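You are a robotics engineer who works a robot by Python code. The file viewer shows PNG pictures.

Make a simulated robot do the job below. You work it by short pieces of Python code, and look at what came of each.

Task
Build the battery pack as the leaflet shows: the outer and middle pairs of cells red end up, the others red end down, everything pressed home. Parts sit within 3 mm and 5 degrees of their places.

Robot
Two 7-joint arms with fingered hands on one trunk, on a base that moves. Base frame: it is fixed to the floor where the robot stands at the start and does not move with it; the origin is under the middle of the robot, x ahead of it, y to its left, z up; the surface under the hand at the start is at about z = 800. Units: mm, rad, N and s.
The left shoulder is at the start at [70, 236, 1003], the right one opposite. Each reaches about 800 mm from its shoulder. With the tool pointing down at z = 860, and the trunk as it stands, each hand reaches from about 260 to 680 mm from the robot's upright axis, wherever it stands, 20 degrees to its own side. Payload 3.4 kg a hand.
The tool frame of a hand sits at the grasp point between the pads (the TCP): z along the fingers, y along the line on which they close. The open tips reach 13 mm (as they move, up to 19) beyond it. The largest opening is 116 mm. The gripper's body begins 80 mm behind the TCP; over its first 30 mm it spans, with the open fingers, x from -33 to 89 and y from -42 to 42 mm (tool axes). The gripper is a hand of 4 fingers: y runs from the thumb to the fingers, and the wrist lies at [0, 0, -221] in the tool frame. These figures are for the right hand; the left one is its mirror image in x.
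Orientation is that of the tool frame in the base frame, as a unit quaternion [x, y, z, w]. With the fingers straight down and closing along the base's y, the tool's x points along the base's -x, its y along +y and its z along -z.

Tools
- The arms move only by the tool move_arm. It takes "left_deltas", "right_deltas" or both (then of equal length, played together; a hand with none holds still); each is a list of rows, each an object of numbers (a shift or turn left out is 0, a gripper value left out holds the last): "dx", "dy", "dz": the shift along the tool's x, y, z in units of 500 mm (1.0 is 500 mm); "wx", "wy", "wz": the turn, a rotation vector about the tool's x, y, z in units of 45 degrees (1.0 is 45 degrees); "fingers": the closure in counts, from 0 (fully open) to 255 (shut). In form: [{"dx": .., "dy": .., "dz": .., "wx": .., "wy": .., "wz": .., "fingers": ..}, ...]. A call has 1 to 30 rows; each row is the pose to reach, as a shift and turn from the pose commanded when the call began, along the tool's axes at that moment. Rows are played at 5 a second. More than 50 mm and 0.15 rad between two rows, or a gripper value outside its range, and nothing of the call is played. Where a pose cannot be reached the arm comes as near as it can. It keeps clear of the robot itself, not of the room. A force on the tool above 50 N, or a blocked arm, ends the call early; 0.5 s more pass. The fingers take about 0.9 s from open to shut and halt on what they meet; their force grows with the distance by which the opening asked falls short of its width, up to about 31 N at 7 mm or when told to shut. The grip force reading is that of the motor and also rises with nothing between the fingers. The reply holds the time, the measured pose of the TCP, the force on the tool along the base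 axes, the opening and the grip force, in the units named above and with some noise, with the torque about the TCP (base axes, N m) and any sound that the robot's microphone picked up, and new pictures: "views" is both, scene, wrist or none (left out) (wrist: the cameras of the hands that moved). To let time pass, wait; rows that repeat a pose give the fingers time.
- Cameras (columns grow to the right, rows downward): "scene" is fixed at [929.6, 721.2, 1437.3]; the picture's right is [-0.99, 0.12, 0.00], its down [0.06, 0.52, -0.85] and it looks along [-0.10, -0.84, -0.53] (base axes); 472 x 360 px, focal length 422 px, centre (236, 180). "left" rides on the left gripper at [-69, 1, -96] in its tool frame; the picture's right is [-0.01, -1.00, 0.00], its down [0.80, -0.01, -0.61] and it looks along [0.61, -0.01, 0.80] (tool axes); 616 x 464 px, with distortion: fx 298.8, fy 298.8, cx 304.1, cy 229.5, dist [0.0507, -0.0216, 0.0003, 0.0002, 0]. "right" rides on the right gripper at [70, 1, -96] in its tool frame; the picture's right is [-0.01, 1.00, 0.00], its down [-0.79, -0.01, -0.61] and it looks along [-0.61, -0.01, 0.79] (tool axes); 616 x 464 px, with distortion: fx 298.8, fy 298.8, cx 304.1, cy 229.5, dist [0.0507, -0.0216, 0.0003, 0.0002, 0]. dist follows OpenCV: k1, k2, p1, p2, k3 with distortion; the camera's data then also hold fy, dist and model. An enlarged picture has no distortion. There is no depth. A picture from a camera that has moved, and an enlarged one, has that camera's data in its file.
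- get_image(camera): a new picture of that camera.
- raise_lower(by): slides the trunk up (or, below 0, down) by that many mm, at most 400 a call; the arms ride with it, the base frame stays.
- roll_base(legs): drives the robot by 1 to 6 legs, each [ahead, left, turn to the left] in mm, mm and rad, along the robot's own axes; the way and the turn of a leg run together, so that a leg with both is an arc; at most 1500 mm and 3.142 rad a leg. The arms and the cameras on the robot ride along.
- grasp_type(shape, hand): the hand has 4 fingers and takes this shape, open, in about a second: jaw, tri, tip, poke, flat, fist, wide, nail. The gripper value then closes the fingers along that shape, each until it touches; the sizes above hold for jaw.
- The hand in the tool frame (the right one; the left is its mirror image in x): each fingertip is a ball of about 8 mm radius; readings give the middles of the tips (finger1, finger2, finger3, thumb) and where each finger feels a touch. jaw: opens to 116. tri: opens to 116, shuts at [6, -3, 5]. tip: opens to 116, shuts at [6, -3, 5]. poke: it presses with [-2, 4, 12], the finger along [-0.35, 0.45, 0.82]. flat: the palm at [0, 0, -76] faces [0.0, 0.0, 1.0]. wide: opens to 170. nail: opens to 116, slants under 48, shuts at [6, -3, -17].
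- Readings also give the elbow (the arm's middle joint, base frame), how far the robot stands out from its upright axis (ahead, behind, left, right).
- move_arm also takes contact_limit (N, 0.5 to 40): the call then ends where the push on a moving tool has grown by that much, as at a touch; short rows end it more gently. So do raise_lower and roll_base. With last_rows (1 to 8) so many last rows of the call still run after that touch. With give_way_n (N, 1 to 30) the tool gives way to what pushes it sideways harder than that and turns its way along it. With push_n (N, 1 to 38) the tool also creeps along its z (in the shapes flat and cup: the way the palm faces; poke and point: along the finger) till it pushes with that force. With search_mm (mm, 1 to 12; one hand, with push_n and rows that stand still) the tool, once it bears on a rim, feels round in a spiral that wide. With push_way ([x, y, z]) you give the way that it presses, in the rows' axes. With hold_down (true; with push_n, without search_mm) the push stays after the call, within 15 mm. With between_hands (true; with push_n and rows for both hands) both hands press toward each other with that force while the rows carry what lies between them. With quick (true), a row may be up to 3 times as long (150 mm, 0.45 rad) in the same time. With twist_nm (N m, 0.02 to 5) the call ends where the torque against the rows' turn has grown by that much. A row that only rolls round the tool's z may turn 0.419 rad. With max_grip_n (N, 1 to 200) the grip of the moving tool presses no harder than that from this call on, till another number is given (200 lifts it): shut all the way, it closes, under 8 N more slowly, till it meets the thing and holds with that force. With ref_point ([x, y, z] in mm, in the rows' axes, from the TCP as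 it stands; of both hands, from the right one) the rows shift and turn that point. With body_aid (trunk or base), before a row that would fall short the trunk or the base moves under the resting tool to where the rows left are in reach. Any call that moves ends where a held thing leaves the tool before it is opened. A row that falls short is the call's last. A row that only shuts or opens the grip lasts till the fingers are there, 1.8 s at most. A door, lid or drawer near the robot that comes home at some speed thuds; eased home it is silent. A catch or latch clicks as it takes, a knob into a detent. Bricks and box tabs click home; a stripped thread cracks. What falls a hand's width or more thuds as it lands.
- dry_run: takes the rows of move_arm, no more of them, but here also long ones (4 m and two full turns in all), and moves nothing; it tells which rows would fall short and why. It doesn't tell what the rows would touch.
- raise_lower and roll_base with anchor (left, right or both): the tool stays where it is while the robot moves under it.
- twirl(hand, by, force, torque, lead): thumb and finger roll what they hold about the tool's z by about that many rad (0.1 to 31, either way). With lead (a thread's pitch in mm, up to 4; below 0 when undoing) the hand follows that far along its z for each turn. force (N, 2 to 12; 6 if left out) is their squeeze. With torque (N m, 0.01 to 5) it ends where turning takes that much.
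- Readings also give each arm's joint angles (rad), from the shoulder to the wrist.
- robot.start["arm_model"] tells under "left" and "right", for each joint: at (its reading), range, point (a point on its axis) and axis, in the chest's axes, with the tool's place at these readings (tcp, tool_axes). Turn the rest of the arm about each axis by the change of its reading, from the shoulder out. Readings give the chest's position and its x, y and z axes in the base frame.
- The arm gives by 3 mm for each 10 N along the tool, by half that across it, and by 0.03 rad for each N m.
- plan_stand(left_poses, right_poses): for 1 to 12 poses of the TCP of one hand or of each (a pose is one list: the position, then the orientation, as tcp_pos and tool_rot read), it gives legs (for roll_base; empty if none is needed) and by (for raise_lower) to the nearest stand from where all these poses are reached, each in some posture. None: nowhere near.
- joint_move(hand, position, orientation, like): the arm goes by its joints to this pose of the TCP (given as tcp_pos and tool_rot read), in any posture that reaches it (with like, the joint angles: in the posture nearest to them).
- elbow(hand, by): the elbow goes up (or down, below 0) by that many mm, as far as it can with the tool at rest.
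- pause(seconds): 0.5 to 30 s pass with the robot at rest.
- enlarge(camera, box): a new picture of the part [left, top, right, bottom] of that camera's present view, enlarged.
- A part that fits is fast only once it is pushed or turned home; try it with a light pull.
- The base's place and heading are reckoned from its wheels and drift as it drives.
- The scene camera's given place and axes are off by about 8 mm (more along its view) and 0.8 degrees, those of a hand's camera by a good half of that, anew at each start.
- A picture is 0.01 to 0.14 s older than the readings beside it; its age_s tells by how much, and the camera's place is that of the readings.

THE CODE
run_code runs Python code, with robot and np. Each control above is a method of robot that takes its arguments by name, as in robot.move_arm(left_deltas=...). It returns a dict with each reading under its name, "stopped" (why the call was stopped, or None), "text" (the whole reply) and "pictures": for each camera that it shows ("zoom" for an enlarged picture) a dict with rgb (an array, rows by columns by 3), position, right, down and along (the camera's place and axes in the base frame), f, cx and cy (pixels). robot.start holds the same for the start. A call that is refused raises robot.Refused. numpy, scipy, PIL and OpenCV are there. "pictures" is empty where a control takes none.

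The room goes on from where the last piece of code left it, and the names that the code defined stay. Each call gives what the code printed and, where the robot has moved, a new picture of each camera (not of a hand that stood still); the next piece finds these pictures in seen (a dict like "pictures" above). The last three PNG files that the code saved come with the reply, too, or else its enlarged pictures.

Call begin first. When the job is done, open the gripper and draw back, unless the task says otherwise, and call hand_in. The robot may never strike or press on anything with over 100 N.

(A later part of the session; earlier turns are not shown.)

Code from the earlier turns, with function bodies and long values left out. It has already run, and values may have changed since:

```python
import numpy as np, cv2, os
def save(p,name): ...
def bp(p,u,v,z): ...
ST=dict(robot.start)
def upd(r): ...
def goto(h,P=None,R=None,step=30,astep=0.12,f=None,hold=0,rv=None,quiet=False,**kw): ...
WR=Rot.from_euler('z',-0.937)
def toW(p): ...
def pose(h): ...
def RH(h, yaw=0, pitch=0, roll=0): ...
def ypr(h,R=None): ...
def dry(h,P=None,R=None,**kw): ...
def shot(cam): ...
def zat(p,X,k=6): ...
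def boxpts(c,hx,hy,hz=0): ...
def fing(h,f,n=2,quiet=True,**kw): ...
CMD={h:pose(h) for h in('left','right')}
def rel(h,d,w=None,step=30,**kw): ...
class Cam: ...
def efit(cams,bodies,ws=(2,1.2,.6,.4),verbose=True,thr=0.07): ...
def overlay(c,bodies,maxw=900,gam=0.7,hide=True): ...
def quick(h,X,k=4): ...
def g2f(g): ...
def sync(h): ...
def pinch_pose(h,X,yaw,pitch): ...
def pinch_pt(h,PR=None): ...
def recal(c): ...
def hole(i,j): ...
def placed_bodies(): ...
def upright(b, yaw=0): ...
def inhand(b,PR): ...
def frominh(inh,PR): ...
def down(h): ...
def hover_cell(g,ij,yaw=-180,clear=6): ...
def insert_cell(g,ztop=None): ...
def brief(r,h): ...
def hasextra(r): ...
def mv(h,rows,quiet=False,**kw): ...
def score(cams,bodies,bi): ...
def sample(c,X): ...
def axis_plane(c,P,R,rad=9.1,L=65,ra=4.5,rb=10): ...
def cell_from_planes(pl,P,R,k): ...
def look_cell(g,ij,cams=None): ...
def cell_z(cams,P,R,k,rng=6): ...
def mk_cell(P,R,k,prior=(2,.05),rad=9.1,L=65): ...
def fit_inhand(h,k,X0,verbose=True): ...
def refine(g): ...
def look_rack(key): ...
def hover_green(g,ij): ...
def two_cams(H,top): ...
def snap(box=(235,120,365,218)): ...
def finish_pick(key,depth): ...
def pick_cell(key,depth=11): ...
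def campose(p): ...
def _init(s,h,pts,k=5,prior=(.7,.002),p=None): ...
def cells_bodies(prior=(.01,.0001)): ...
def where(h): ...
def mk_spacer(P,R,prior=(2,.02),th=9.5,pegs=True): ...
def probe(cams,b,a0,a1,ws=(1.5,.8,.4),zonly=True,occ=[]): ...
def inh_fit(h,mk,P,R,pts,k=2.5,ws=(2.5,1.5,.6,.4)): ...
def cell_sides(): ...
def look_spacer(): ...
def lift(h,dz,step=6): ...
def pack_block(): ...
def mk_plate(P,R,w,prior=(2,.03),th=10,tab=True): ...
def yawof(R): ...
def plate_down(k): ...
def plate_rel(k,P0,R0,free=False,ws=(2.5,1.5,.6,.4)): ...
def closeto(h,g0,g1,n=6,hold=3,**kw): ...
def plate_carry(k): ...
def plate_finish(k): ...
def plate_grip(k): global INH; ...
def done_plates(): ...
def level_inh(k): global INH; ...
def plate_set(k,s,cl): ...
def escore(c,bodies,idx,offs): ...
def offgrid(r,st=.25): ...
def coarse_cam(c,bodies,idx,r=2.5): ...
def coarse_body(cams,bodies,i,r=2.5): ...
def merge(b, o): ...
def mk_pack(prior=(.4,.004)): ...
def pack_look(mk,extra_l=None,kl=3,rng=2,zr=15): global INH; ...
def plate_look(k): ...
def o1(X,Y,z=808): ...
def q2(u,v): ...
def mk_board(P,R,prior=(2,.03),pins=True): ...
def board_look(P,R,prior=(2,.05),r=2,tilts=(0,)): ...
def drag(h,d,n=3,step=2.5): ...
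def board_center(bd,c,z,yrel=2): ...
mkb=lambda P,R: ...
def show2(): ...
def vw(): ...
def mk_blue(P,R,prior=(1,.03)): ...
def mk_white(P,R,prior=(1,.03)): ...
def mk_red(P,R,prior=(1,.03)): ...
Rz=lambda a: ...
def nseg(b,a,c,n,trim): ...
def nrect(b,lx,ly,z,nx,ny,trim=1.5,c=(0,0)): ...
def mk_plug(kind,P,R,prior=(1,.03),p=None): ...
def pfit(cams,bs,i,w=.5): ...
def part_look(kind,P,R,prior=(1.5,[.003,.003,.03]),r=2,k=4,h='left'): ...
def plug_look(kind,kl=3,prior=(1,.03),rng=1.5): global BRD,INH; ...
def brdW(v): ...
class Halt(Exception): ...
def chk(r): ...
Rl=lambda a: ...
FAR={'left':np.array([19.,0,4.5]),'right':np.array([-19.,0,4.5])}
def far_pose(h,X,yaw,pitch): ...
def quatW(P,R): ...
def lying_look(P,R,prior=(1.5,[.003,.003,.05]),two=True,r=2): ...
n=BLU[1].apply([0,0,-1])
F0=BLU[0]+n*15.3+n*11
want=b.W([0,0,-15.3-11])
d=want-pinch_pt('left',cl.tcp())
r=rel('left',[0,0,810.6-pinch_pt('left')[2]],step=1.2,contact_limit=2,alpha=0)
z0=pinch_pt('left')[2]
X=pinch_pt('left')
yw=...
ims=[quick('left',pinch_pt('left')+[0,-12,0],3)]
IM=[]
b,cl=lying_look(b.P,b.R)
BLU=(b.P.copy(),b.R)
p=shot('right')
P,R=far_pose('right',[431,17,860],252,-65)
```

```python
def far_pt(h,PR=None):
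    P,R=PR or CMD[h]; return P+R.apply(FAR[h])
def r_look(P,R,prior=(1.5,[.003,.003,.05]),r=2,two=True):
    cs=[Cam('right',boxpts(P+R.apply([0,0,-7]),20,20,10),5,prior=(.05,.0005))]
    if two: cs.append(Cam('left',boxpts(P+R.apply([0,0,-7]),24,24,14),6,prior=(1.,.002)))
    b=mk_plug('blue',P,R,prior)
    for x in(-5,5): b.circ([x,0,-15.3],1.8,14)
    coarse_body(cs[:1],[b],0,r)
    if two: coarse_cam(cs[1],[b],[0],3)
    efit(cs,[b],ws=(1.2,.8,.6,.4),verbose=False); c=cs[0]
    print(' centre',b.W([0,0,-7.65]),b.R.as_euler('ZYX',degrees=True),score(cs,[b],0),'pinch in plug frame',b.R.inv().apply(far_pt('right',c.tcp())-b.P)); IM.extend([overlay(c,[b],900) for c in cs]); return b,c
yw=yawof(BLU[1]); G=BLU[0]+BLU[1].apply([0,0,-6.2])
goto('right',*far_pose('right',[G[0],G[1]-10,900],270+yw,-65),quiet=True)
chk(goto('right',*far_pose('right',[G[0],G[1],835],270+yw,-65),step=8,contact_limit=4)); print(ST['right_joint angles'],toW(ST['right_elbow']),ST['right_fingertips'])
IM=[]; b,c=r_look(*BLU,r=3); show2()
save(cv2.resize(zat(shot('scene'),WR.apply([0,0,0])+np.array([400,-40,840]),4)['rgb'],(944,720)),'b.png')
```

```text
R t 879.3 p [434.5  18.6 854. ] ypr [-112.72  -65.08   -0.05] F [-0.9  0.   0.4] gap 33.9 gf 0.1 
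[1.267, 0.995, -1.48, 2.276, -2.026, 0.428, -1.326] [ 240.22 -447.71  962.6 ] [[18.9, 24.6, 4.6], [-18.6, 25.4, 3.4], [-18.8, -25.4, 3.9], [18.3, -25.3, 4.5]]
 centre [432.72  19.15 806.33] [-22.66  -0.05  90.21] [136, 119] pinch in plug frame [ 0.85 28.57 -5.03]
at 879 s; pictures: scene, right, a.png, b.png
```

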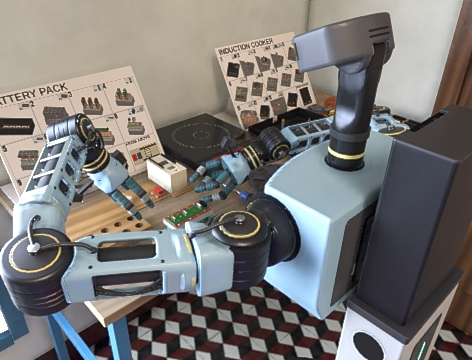

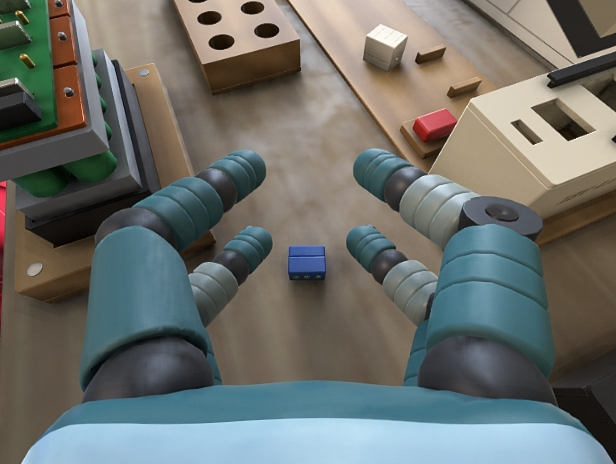

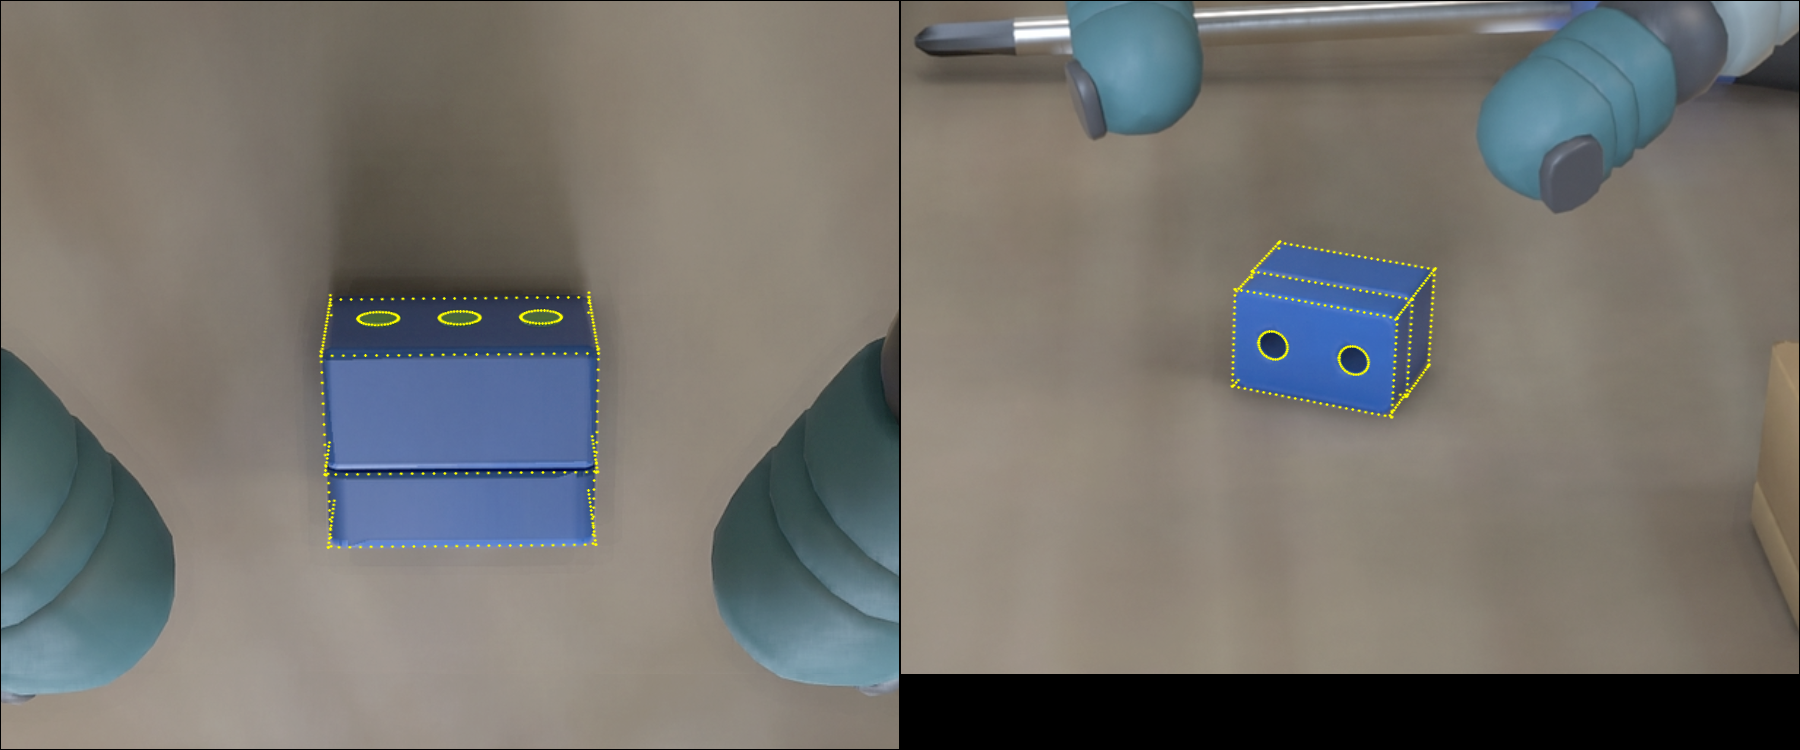

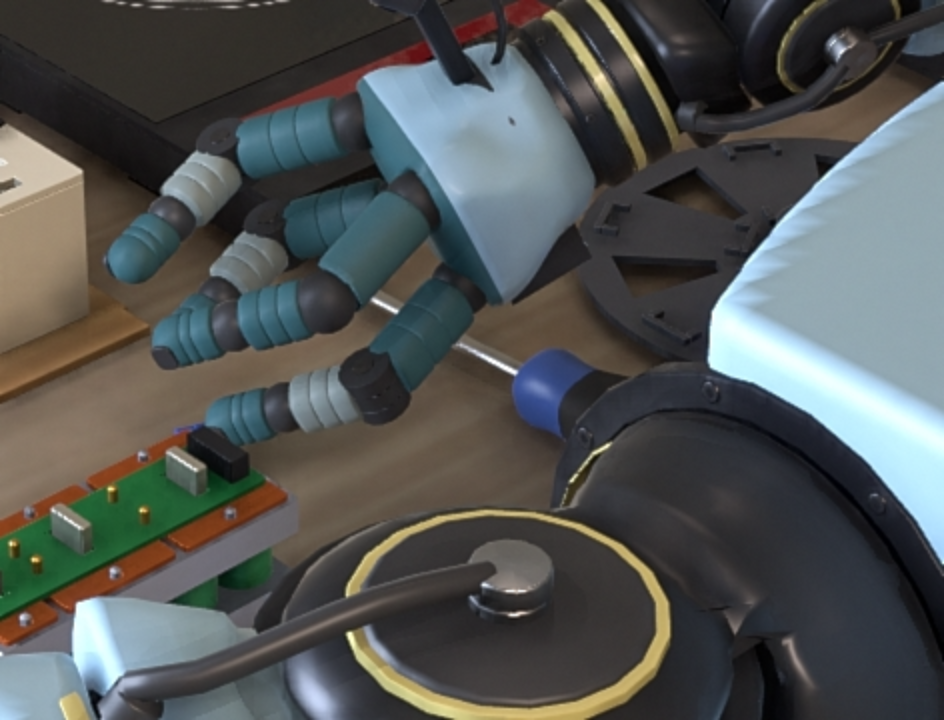

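```python
d=b.W([0,0,-6.0])-far_pt('right',c.tcp())
chk(rel('right',[d[0],d[1],-16],step=3,contact_limit=2.5,alpha=0,quiet=True))
r=rel('right',[0,0,-13],step=.8,contact_limit=1.8,alpha=0); print(r.get('right_touch'),far_pt('right',pose('right')))
IM=[]; b,c=r_look(b.P,b.R); show2()
save(cv2.resize(zat(shot('scene'),np.array([400,-40,840]),4)['rgb'],(944,720)),'b.png')
```

```text
R t 884.9 p [433.5  20.7 826.6] ypr [-112.72  -65.08   -0.05] F [ 0.3  1.4 -0.4] gap 34.0 gf 0.1 STOP: stopped in row 17 (right hand): the force on the tool changed by as mu
None [431.94  17.11 807.47]
 centre [433.08  18.58 805.44] [-22.51  -0.05  90.22] [136, 122] pinch in plug frame [-0.13  1.64 -5.79]
at 885 s; pictures: scene, right, a.png, b.png
```

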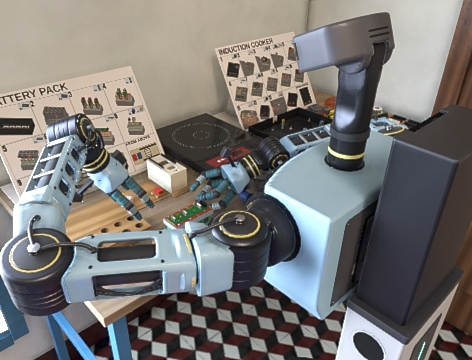

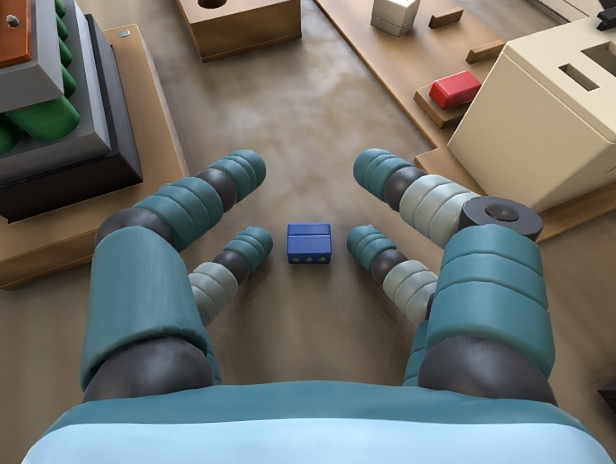

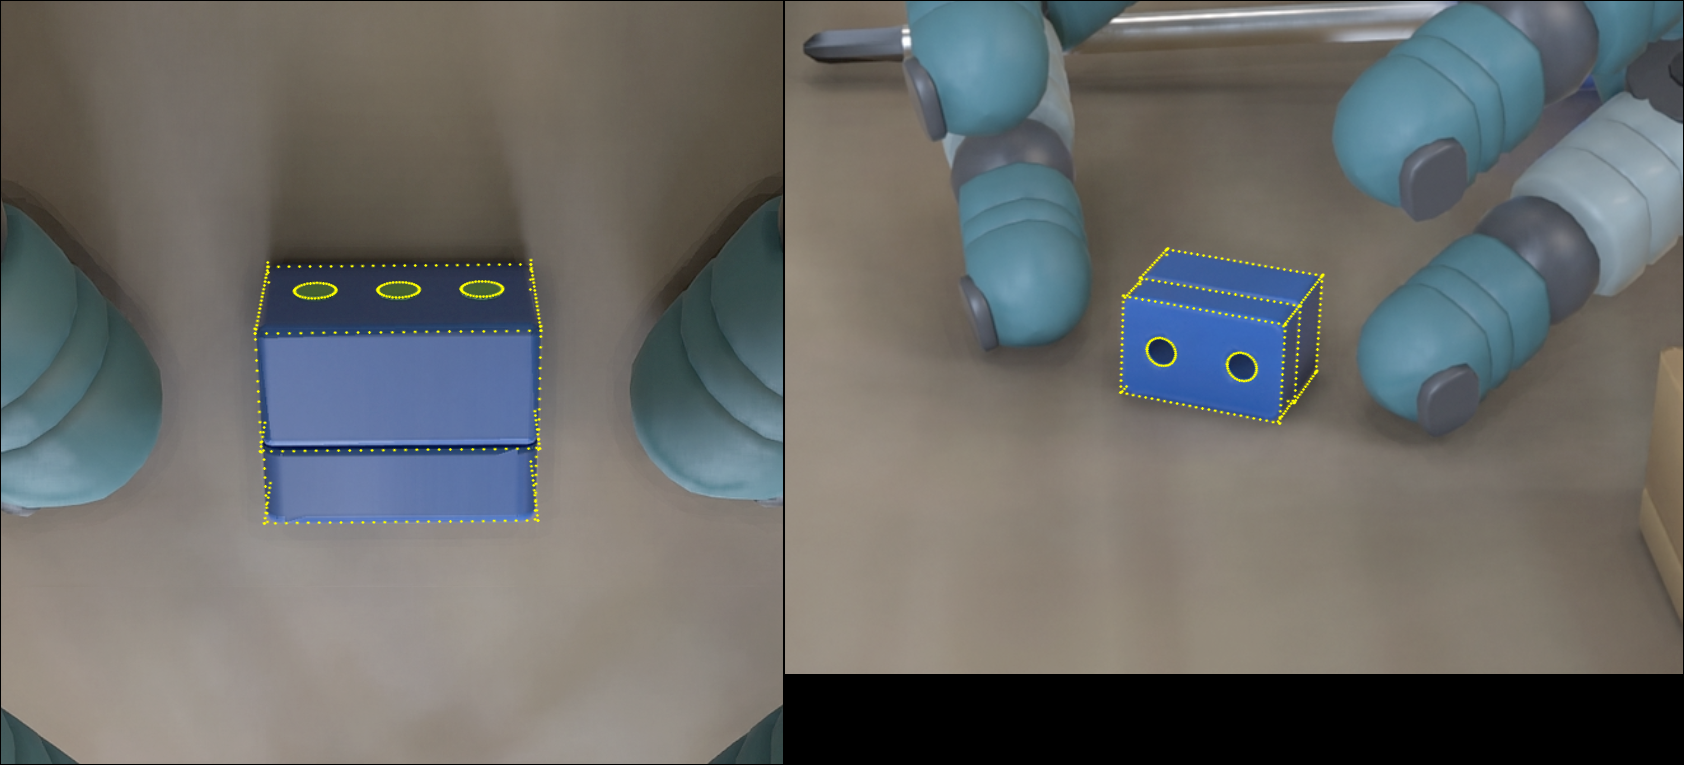

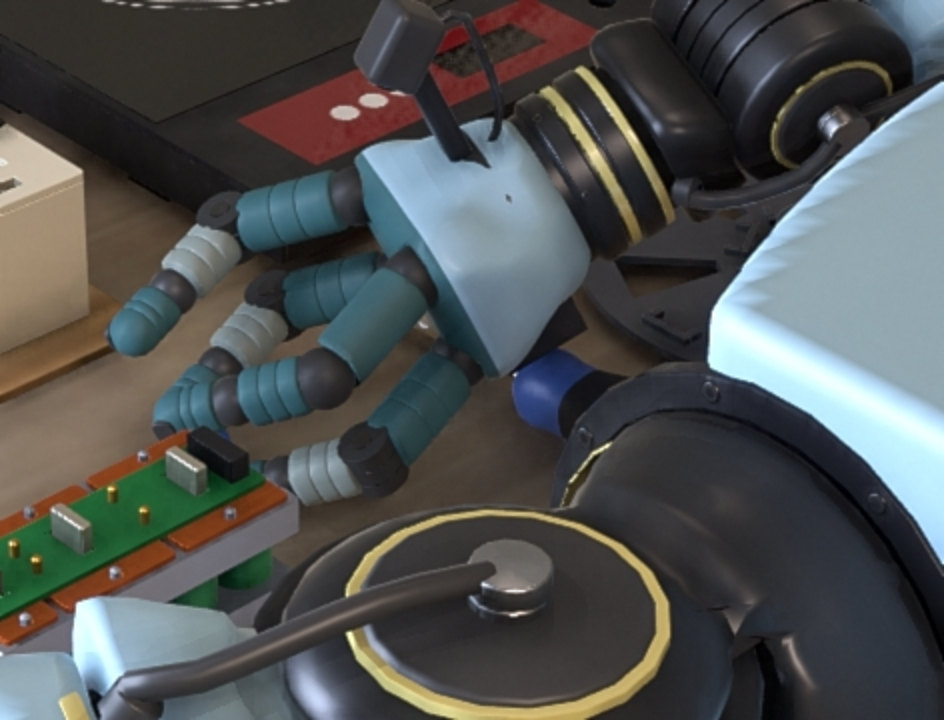

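```python
rel('right',[0,0,.3],alpha=0,quiet=True)
fing('right',g2f(24),n=2,max_grip_n=5)
r=fing('right',g2f(18.2),n=3,quiet=False); print(r.get('right_touch'),r['right_fingertips'])
for k in range(3):
    IM=[]; b,c=r_look(b.P,b.R,prior=(1,.03),r=1); r=upd(robot.pause(seconds=2)); print(r['right_finger_force'],r['right_finger_gap'],r.get('right_touch'))
show2()
```

```text
R t 887.4 p [433.3  20.7 826.9] ypr [-112.72  -65.08   -0.05] F [ 0.1 -0.1  0. ] gap 17.9 gf 0.1 
None [[19.3, 16.1, 4.2], [-18.9, 17.5, 6.1], [-18.6, -16.5, 5.1], [19.5, -16.5, 4.3]]
 centre [433.54  19.04 805.62] [-21.66  -0.09  90.03] [115, 96] pinch in plug frame [-0.52  1.75 -5.02]
0.0 18.3 [None, [-19.6, 10.2, 3.9], [-18.6, -10.5, 4.5], None]
 centre [433.27  19.04 805.52] [-22.7   -0.4   90.15] [109, 104] pinch in plug frame [-0.18  1.75 -5.3 ]
0.1 18.0 [None, [-19.4, 9.8, 4.9], [-18.7, -10.0, 4.8], None]
 centre [433.21  19.17 805.58] [-21.63  -0.07  90.11] [108, 100] pinch in plug frame [-0.16  1.69 -5.12]
0.0 18.4 [None, [-18.9, 9.8, 6.0], [-19.1, -10.4, 4.7], None]
at 894 s; pictures: scene, right, a.png
```

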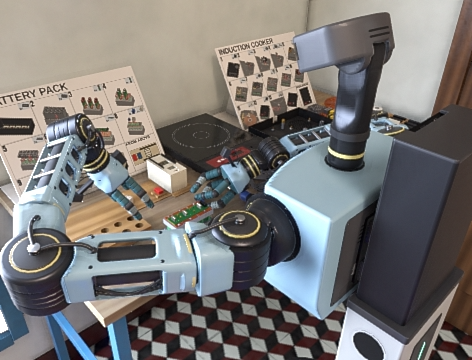

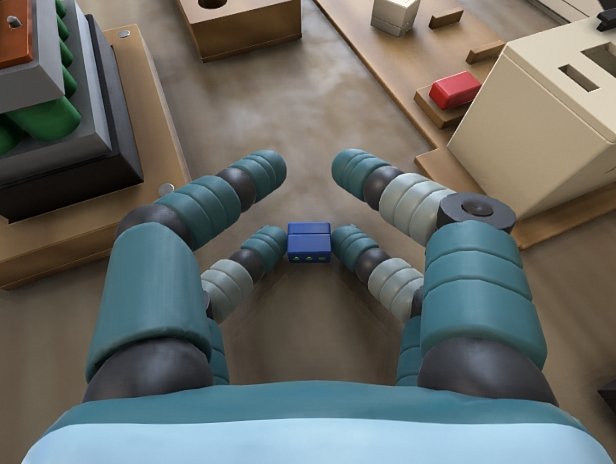

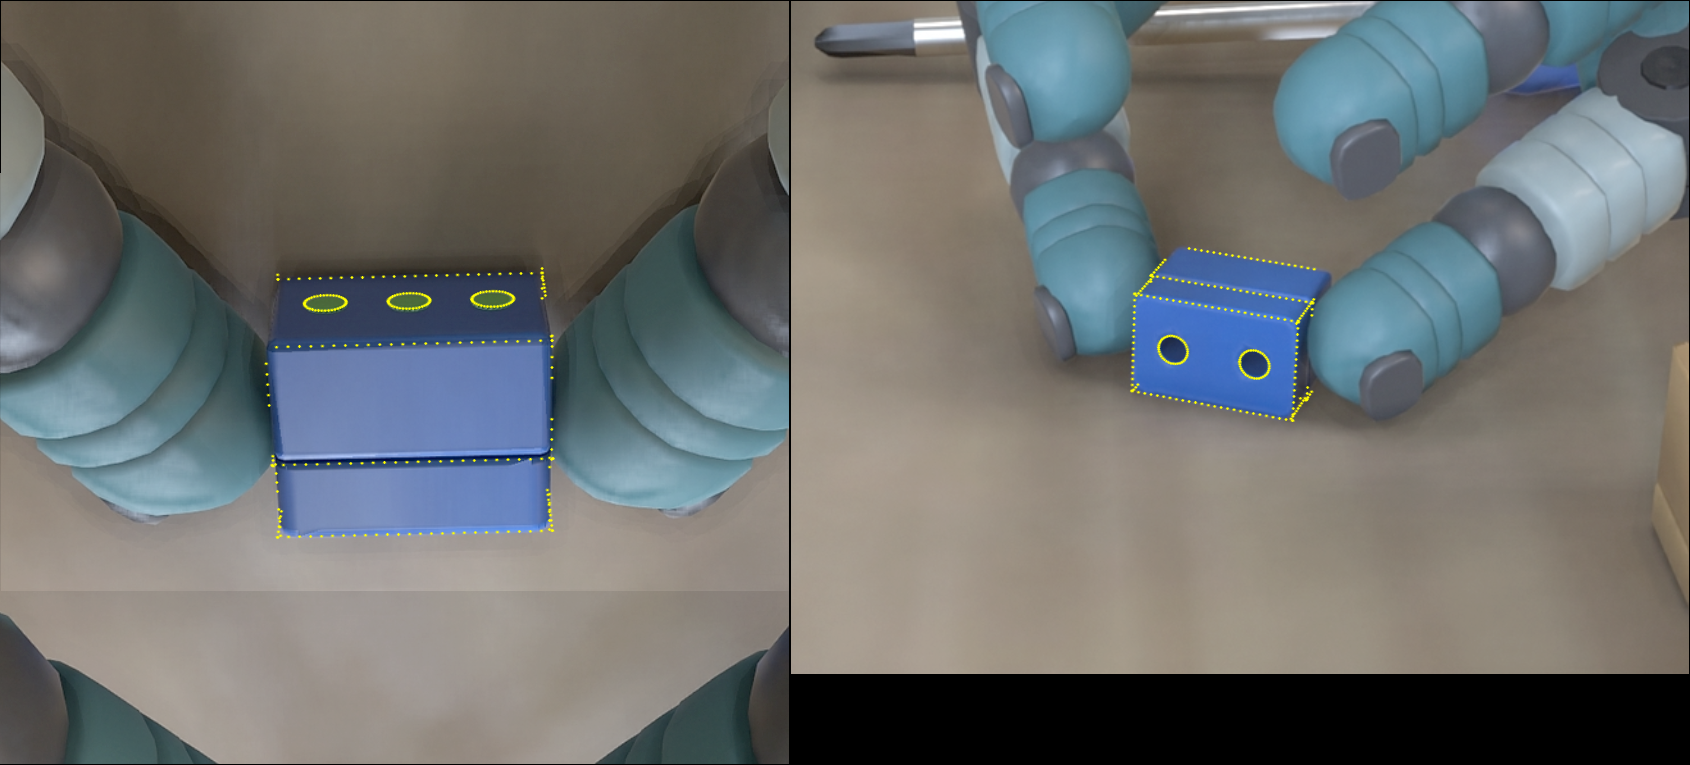

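```python
r=fing('right',g2f(15),n=3,quiet=False); print(r.get('right_touch'),r['right_fingertips'])
for k in range(3):
    IM=[]; b,c=r_look(b.P,b.R,prior=(1,.03),r=1); r=upd(robot.pause(seconds=2)); print(r['right_finger_force'],r['right_finger_gap'],r.get('right_touch'))
show2()
```

```text
R t 894.7 p [433.5  20.7 826.9] ypr [-112.72  -65.08   -0.05] F [ 0.4 -0.5 -0.6] gap 13.6 gf 0.1 
[None, [-18.8, 9.9, 4.9], [-18.7, -10.5, 4.9], None] [[19.1, 14.5, 5.3], [-19.3, 16.7, 4.0], [-18.6, -16.5, 5.1], [18.5, -14.4, 6.1]]
 centre [433.35  19.61 805.61] [-22.41   0.03  90.1 ] [105, 98] pinch in plug frame [-0.08  1.77 -4.66]
0.0 14.4 [None, [-18.6, 9.8, 6.3], [-18.9, -10.3, 4.6], None]
 centre [433.19  19.01 805.52] [-21.85   0.02  89.86] [99, 94] pinch in plug frame [-0.19  1.74 -5.26]
0.1 13.4 [None, [-19.9, 10.2, 5.1], [-18.4, -9.9, 4.6], None]
 centre [433.57  19.25 805.51] [-21.67   0.04  89.8 ] [102, 97] pinch in plug frame [-0.45  1.74 -4.89]
0.1 14.7 [None, [-19.3, 9.9, 4.2], [-19.2, -9.5, 4.3], None]
at 901 s; pictures: scene, right, a.png
```

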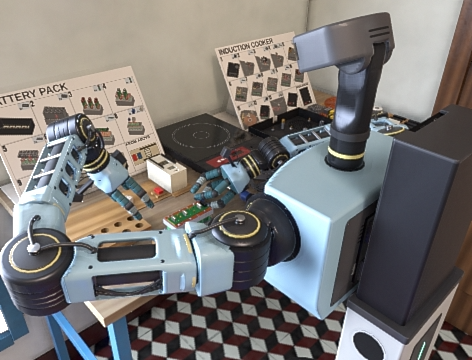

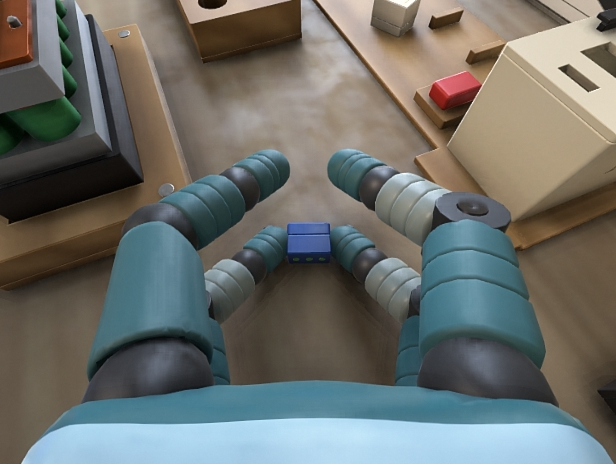

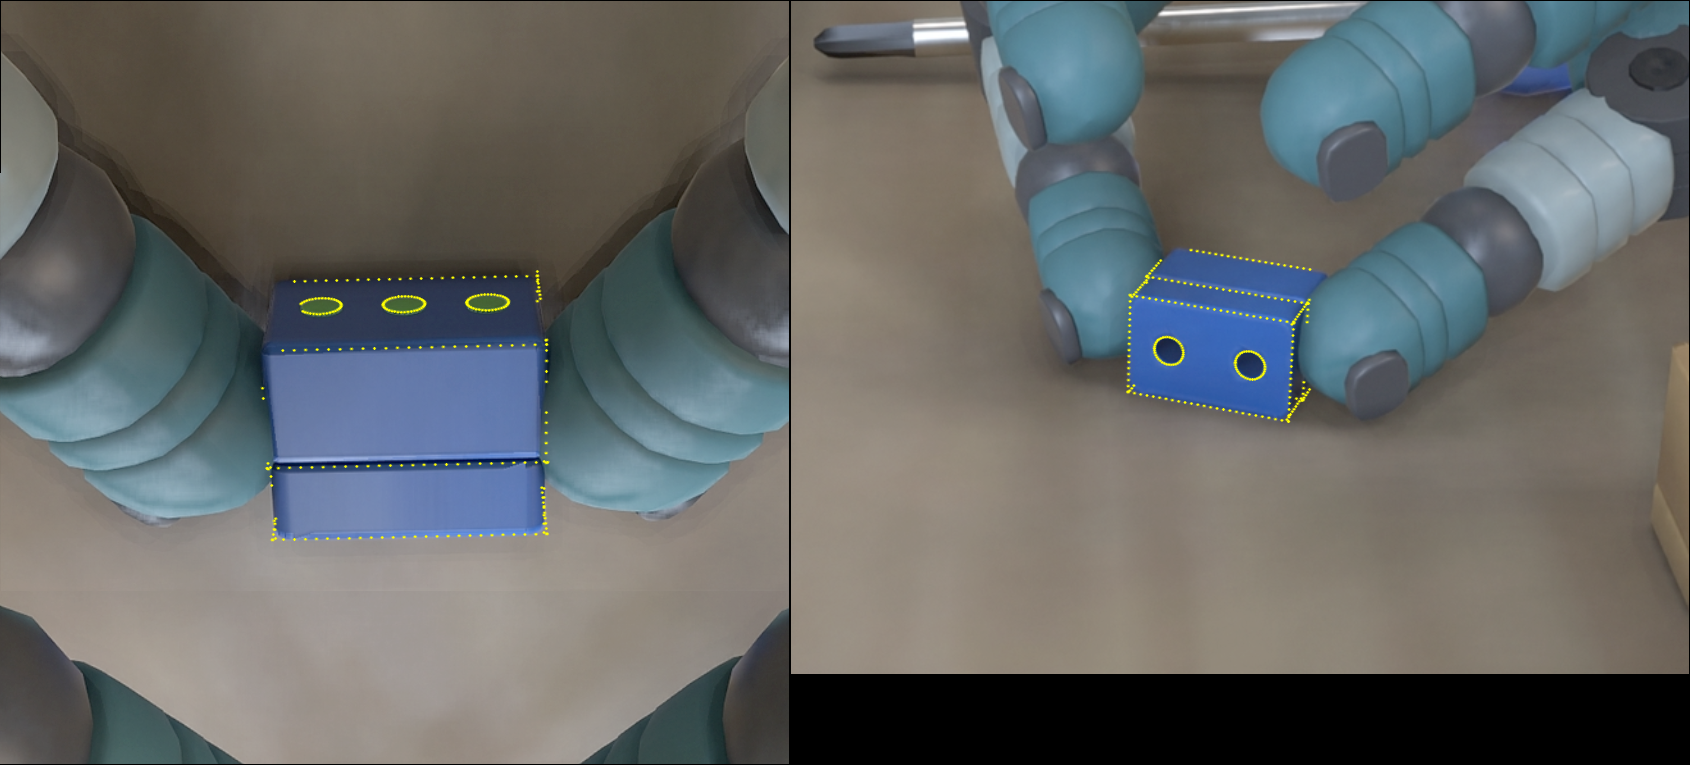

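```python
r=rel('right',[0,0,3.2],step=.8,alpha=0); print(r.get('right_touch'))
P=b.P+[0,0,1.5]; R=b.R
for k in range(3):
    IM=[]; b,c=r_look(P,R,prior=(1,.03),r=2.5); P,R=b.P,b.R; r=upd(robot.pause(seconds=2)); print(r['right_finger_force'],r['right_finger_gap'],r.get('right_touch'))
show2()
```

```text
R t 903.0 p [432.8  21.5 830. ] ypr [-112.72  -65.08   -0.05] F [-0.  -0.2  0.4] gap 13.6 gf 0.1 
[None, [-19.2, 9.3, 5.1], [-18.0, -9.1, 4.9], None]
 centre [433.52  21.38 809.42] [-22.24  -0.1   89.9 ] [99, 99] pinch in plug frame [-0.05  1.6  -5.2 ]
0.0 13.8 [None, [-19.3, 9.8, 4.9], [-19.3, -10.3, 4.3], None]
 centre [433.69  20.93 809.65] [-23.35  -0.56  89.88] [103, 101] pinch in plug frame [-0.41  1.36 -5.55]
0.0 13.8 [None, [-19.4, 8.7, 5.2], [-18.8, -11.3, 5.1], None]
 centre [433.07  21.67 809.49] [-23.28  -0.37  90.42] [91, 104] pinch in plug frame [ 0.44  1.54 -5.14]
0.0 14.4 [None, [-18.2, 9.8, 4.3], [-19.4, -9.7, 5.2], None]
at 909 s; pictures: scene, a.png
```

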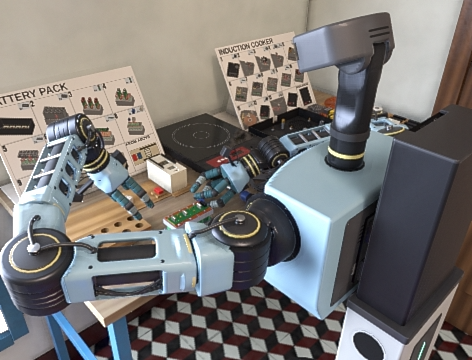

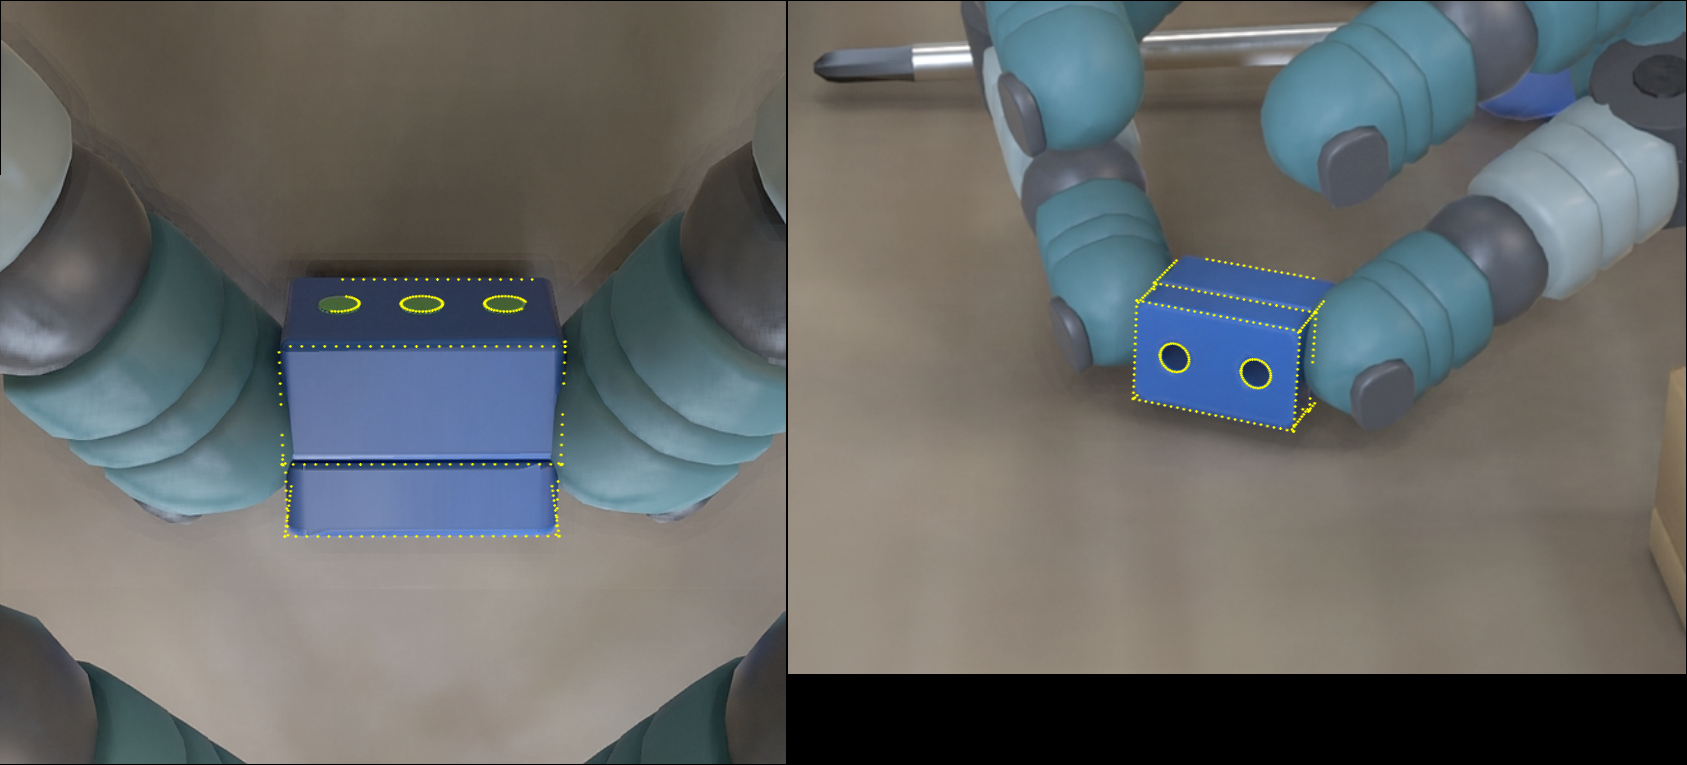

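```python
INHr=inhand(b,c.tcp()); X=far_pt('right'); yw=ypr('right')[0]%360; print(X,yw)
for pt,z in((-58,814.5),(-45,815),(-30,815),(-14,815),(3,815)):
    r=chk(goto('right',*far_pose('right',[X[0],X[1],z],yw,pt),step=3,astep=.06,quiet=True,alpha=0)); print(pt,r.get('right_touch'))
brief(r,'right')
P,R=frominh(INHr,pose('right')); IM=[]; b,c=r_look(P,R,prior=(1,.05),r=2); show2()
```

```text
[431.94  17.11 810.97] 247.2831510752132
-58 [None, [-19.0, 11.3, 5.1], [-18.9, -8.9, 5.7], None]
-45 [None, [-18.6, 9.9, 3.5], [-19.4, -9.9, 5.0], None]
-30 [None, [-18.2, 10.3, 6.0], [-18.8, -10.2, 5.3], None]
-14 [None, [-18.9, 9.7, 4.3], [-19.2, -10.0, 4.6], None]
3 [None, [-18.8, 10.3, 5.0], [-18.8, -9.8, 4.9], None]
   R t 916.9 p [438.2  36.5 818.3] ypr [-112.64    3.1    -0.14] F [-0.1 -0.2  0. ] gap 13.8 gf 0.0 
 centre [432.17  18.5  810.81] [-23.69   1.26  23.7 ] [105, 82] pinch in plug frame [-0.25  1.55 -5.23]
at 917 s; pictures: scene, right, a.png
```

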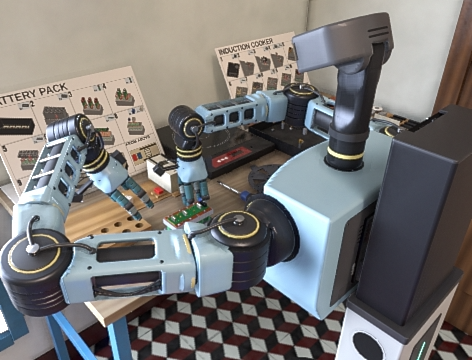

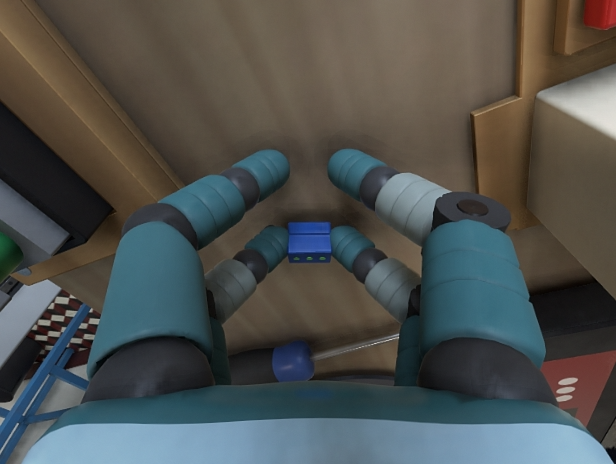

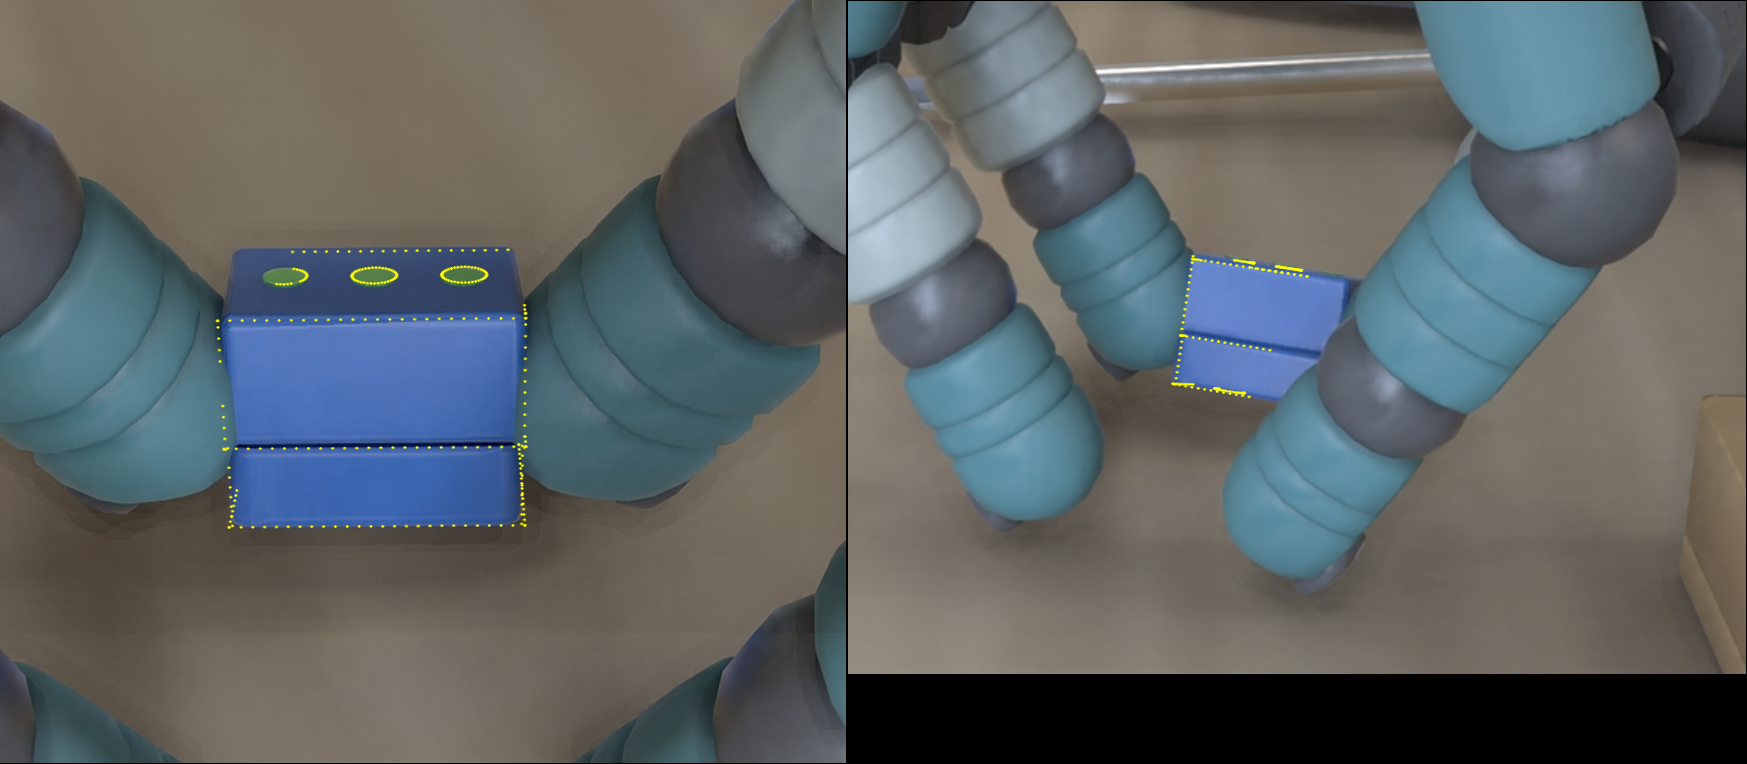

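```python
r=rel('right',[0,0,-3],step=.6,contact_limit=1.5,alpha=0); print(r.get('right_touch'))
IM=[]; b,c=r_look(b.P-[0,0,2],b.R,prior=(1,.08),r=2)
closeto('right',15,33,n=5,hold=2)
lo=b.W([0,-6.5,-15.3]); R=Rz(yawof(b.R)); P=np.r_[lo[:2],799.3]+R.apply([0,6.5,15.3])
IM=[]; b,c=r_look(P,R,prior=(1.5,[.02,.02,.1]),r=2.5); show2()
```

```text
R t 918.5 p [438.6  35.8 815.6] ypr [-112.75    2.86   -0.22] F [ 0.2 -0.9 -0.2] gap 13.6 gf 0.1 
[None, [-19.0, 10.6, 4.8], [-19.7, -9.9, 5.1], None]
 centre [431.53  17.78 808.82] [-23.87   1.33  24.19] [101, 72] pinch in plug frame [-0.1  1.5 -5.3]
   R t 921.3 p [438.6  35.8 815.6] ypr [-112.75    2.86   -0.22] F [-1.  -0.1  0.8] gap 31.4 gf 0.0 
 centre [433.49  21.85 805.27] [-22.25   0.1   -0.4 ] [164, 126] pinch in plug frame [-0.32 -4.14 -1.28]
at 921 s; pictures: scene, right, a.png
```

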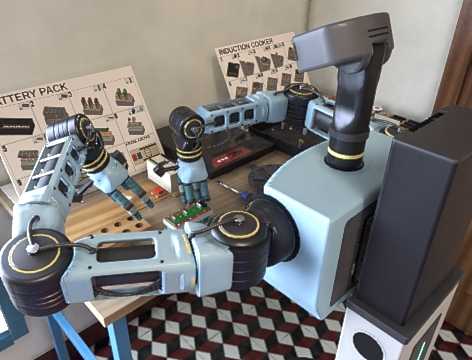

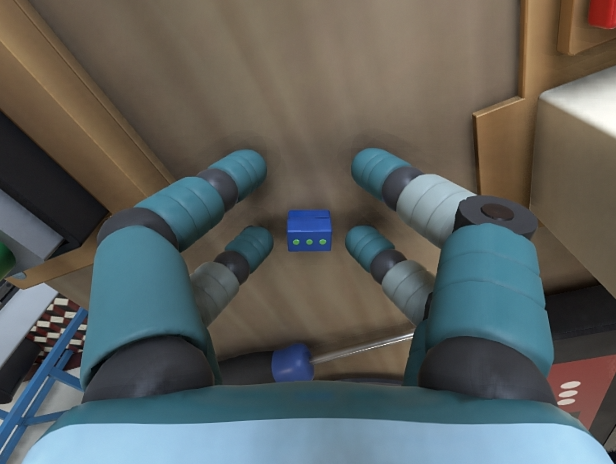

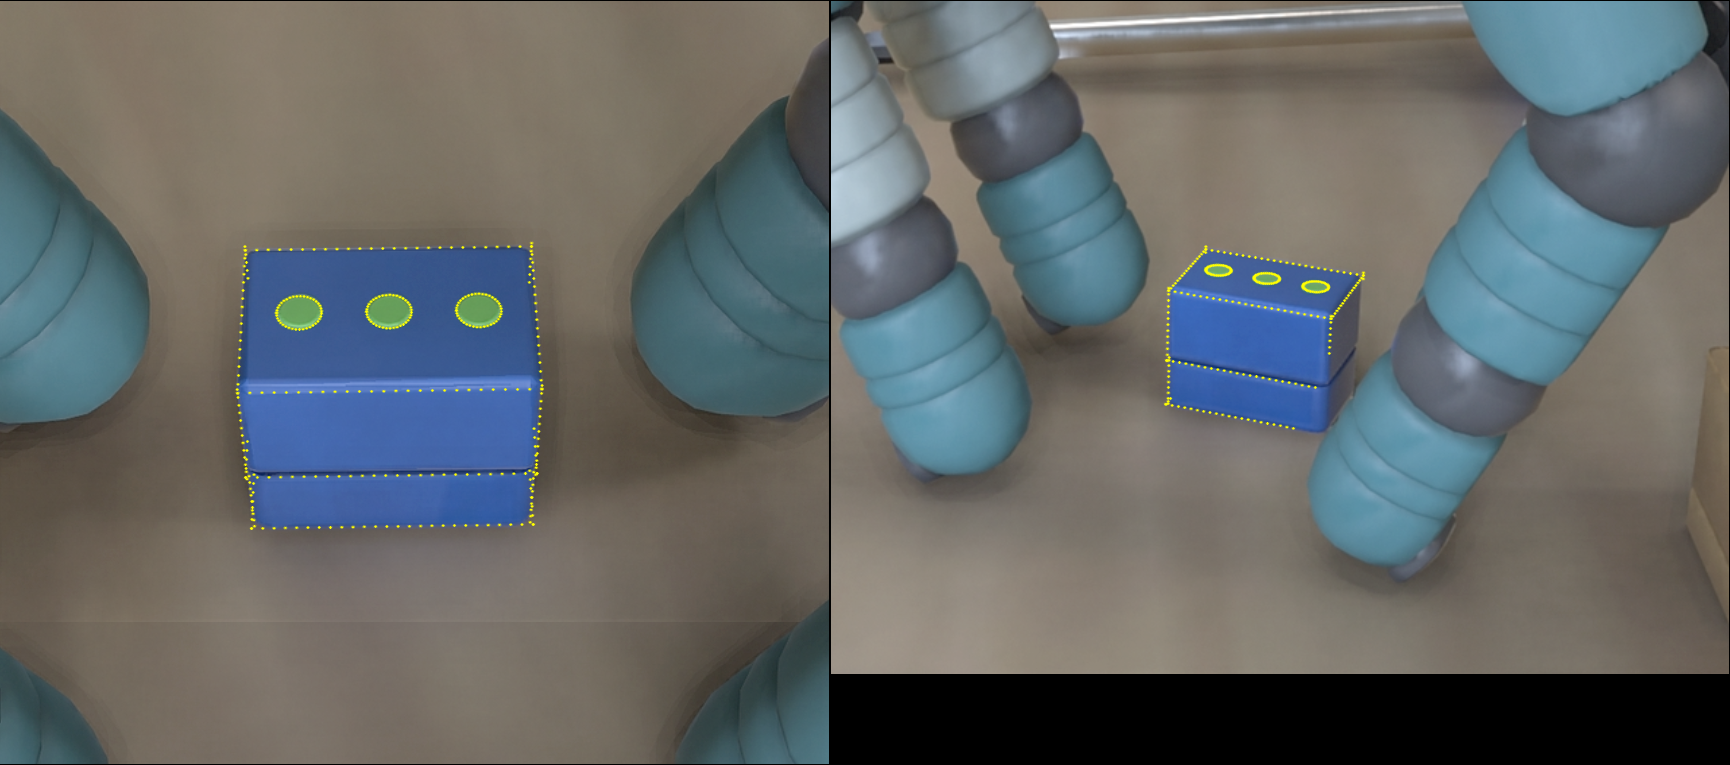

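```python
BLU=(b.P+[0,0,1.2],Rz(yawof(b.R)))
lift('right',60,step=8); goto('right',[430,-70,950],RH('right',247,0),quiet=True)
goto('right',None,RH('right',170,0),quiet=True); goto('right',None,RH('right',90,0),f=0,quiet=True)
goto('right',[400,-130,925],RH('right',90,24))
fing('left',g2f(33),n=3,max_grip_n=5)
yw=yawof(BLU[1])
goto('left',*pinch_pose('left',[BLU[0][0]+15,BLU[0][1]+30,890],-90+yw,25),quiet=True)
chk(goto('left',*pinch_pose('left',[BLU[0][0],BLU[0][1],832],-90+yw,25),step=10))
IM=[]; b,c=part_look('blue',*BLU); save(IM[0],'a.png')
```

```text
R t 923.4 p [438.4  34.5 876.5] ypr [-112.76    2.76   -0.1 ] F [-0.   0.8  0.8] gap 31.4 gf 0.2 
   R t 931.9 p [ 399.2 -129.7  925.8] ypr [90.23 23.95 -0.38] F [-0.4 -0.5 -0.1] gap 115.8 gf 0.1 
   L t 938.1 p [428.9   8.2 843.3] ypr [-112.08   25.02    0.02] F [-0.3  0.7 -0.1] gap 32.8 gf 0.1 
  blue [432.09  19.75 813.7 ] [-22.22  -0.01  -0.01] score [166] | top-pinch [ -2.32  -1.13 -17.18]
at 938 s; pictures: scene, right, left, a.png
```

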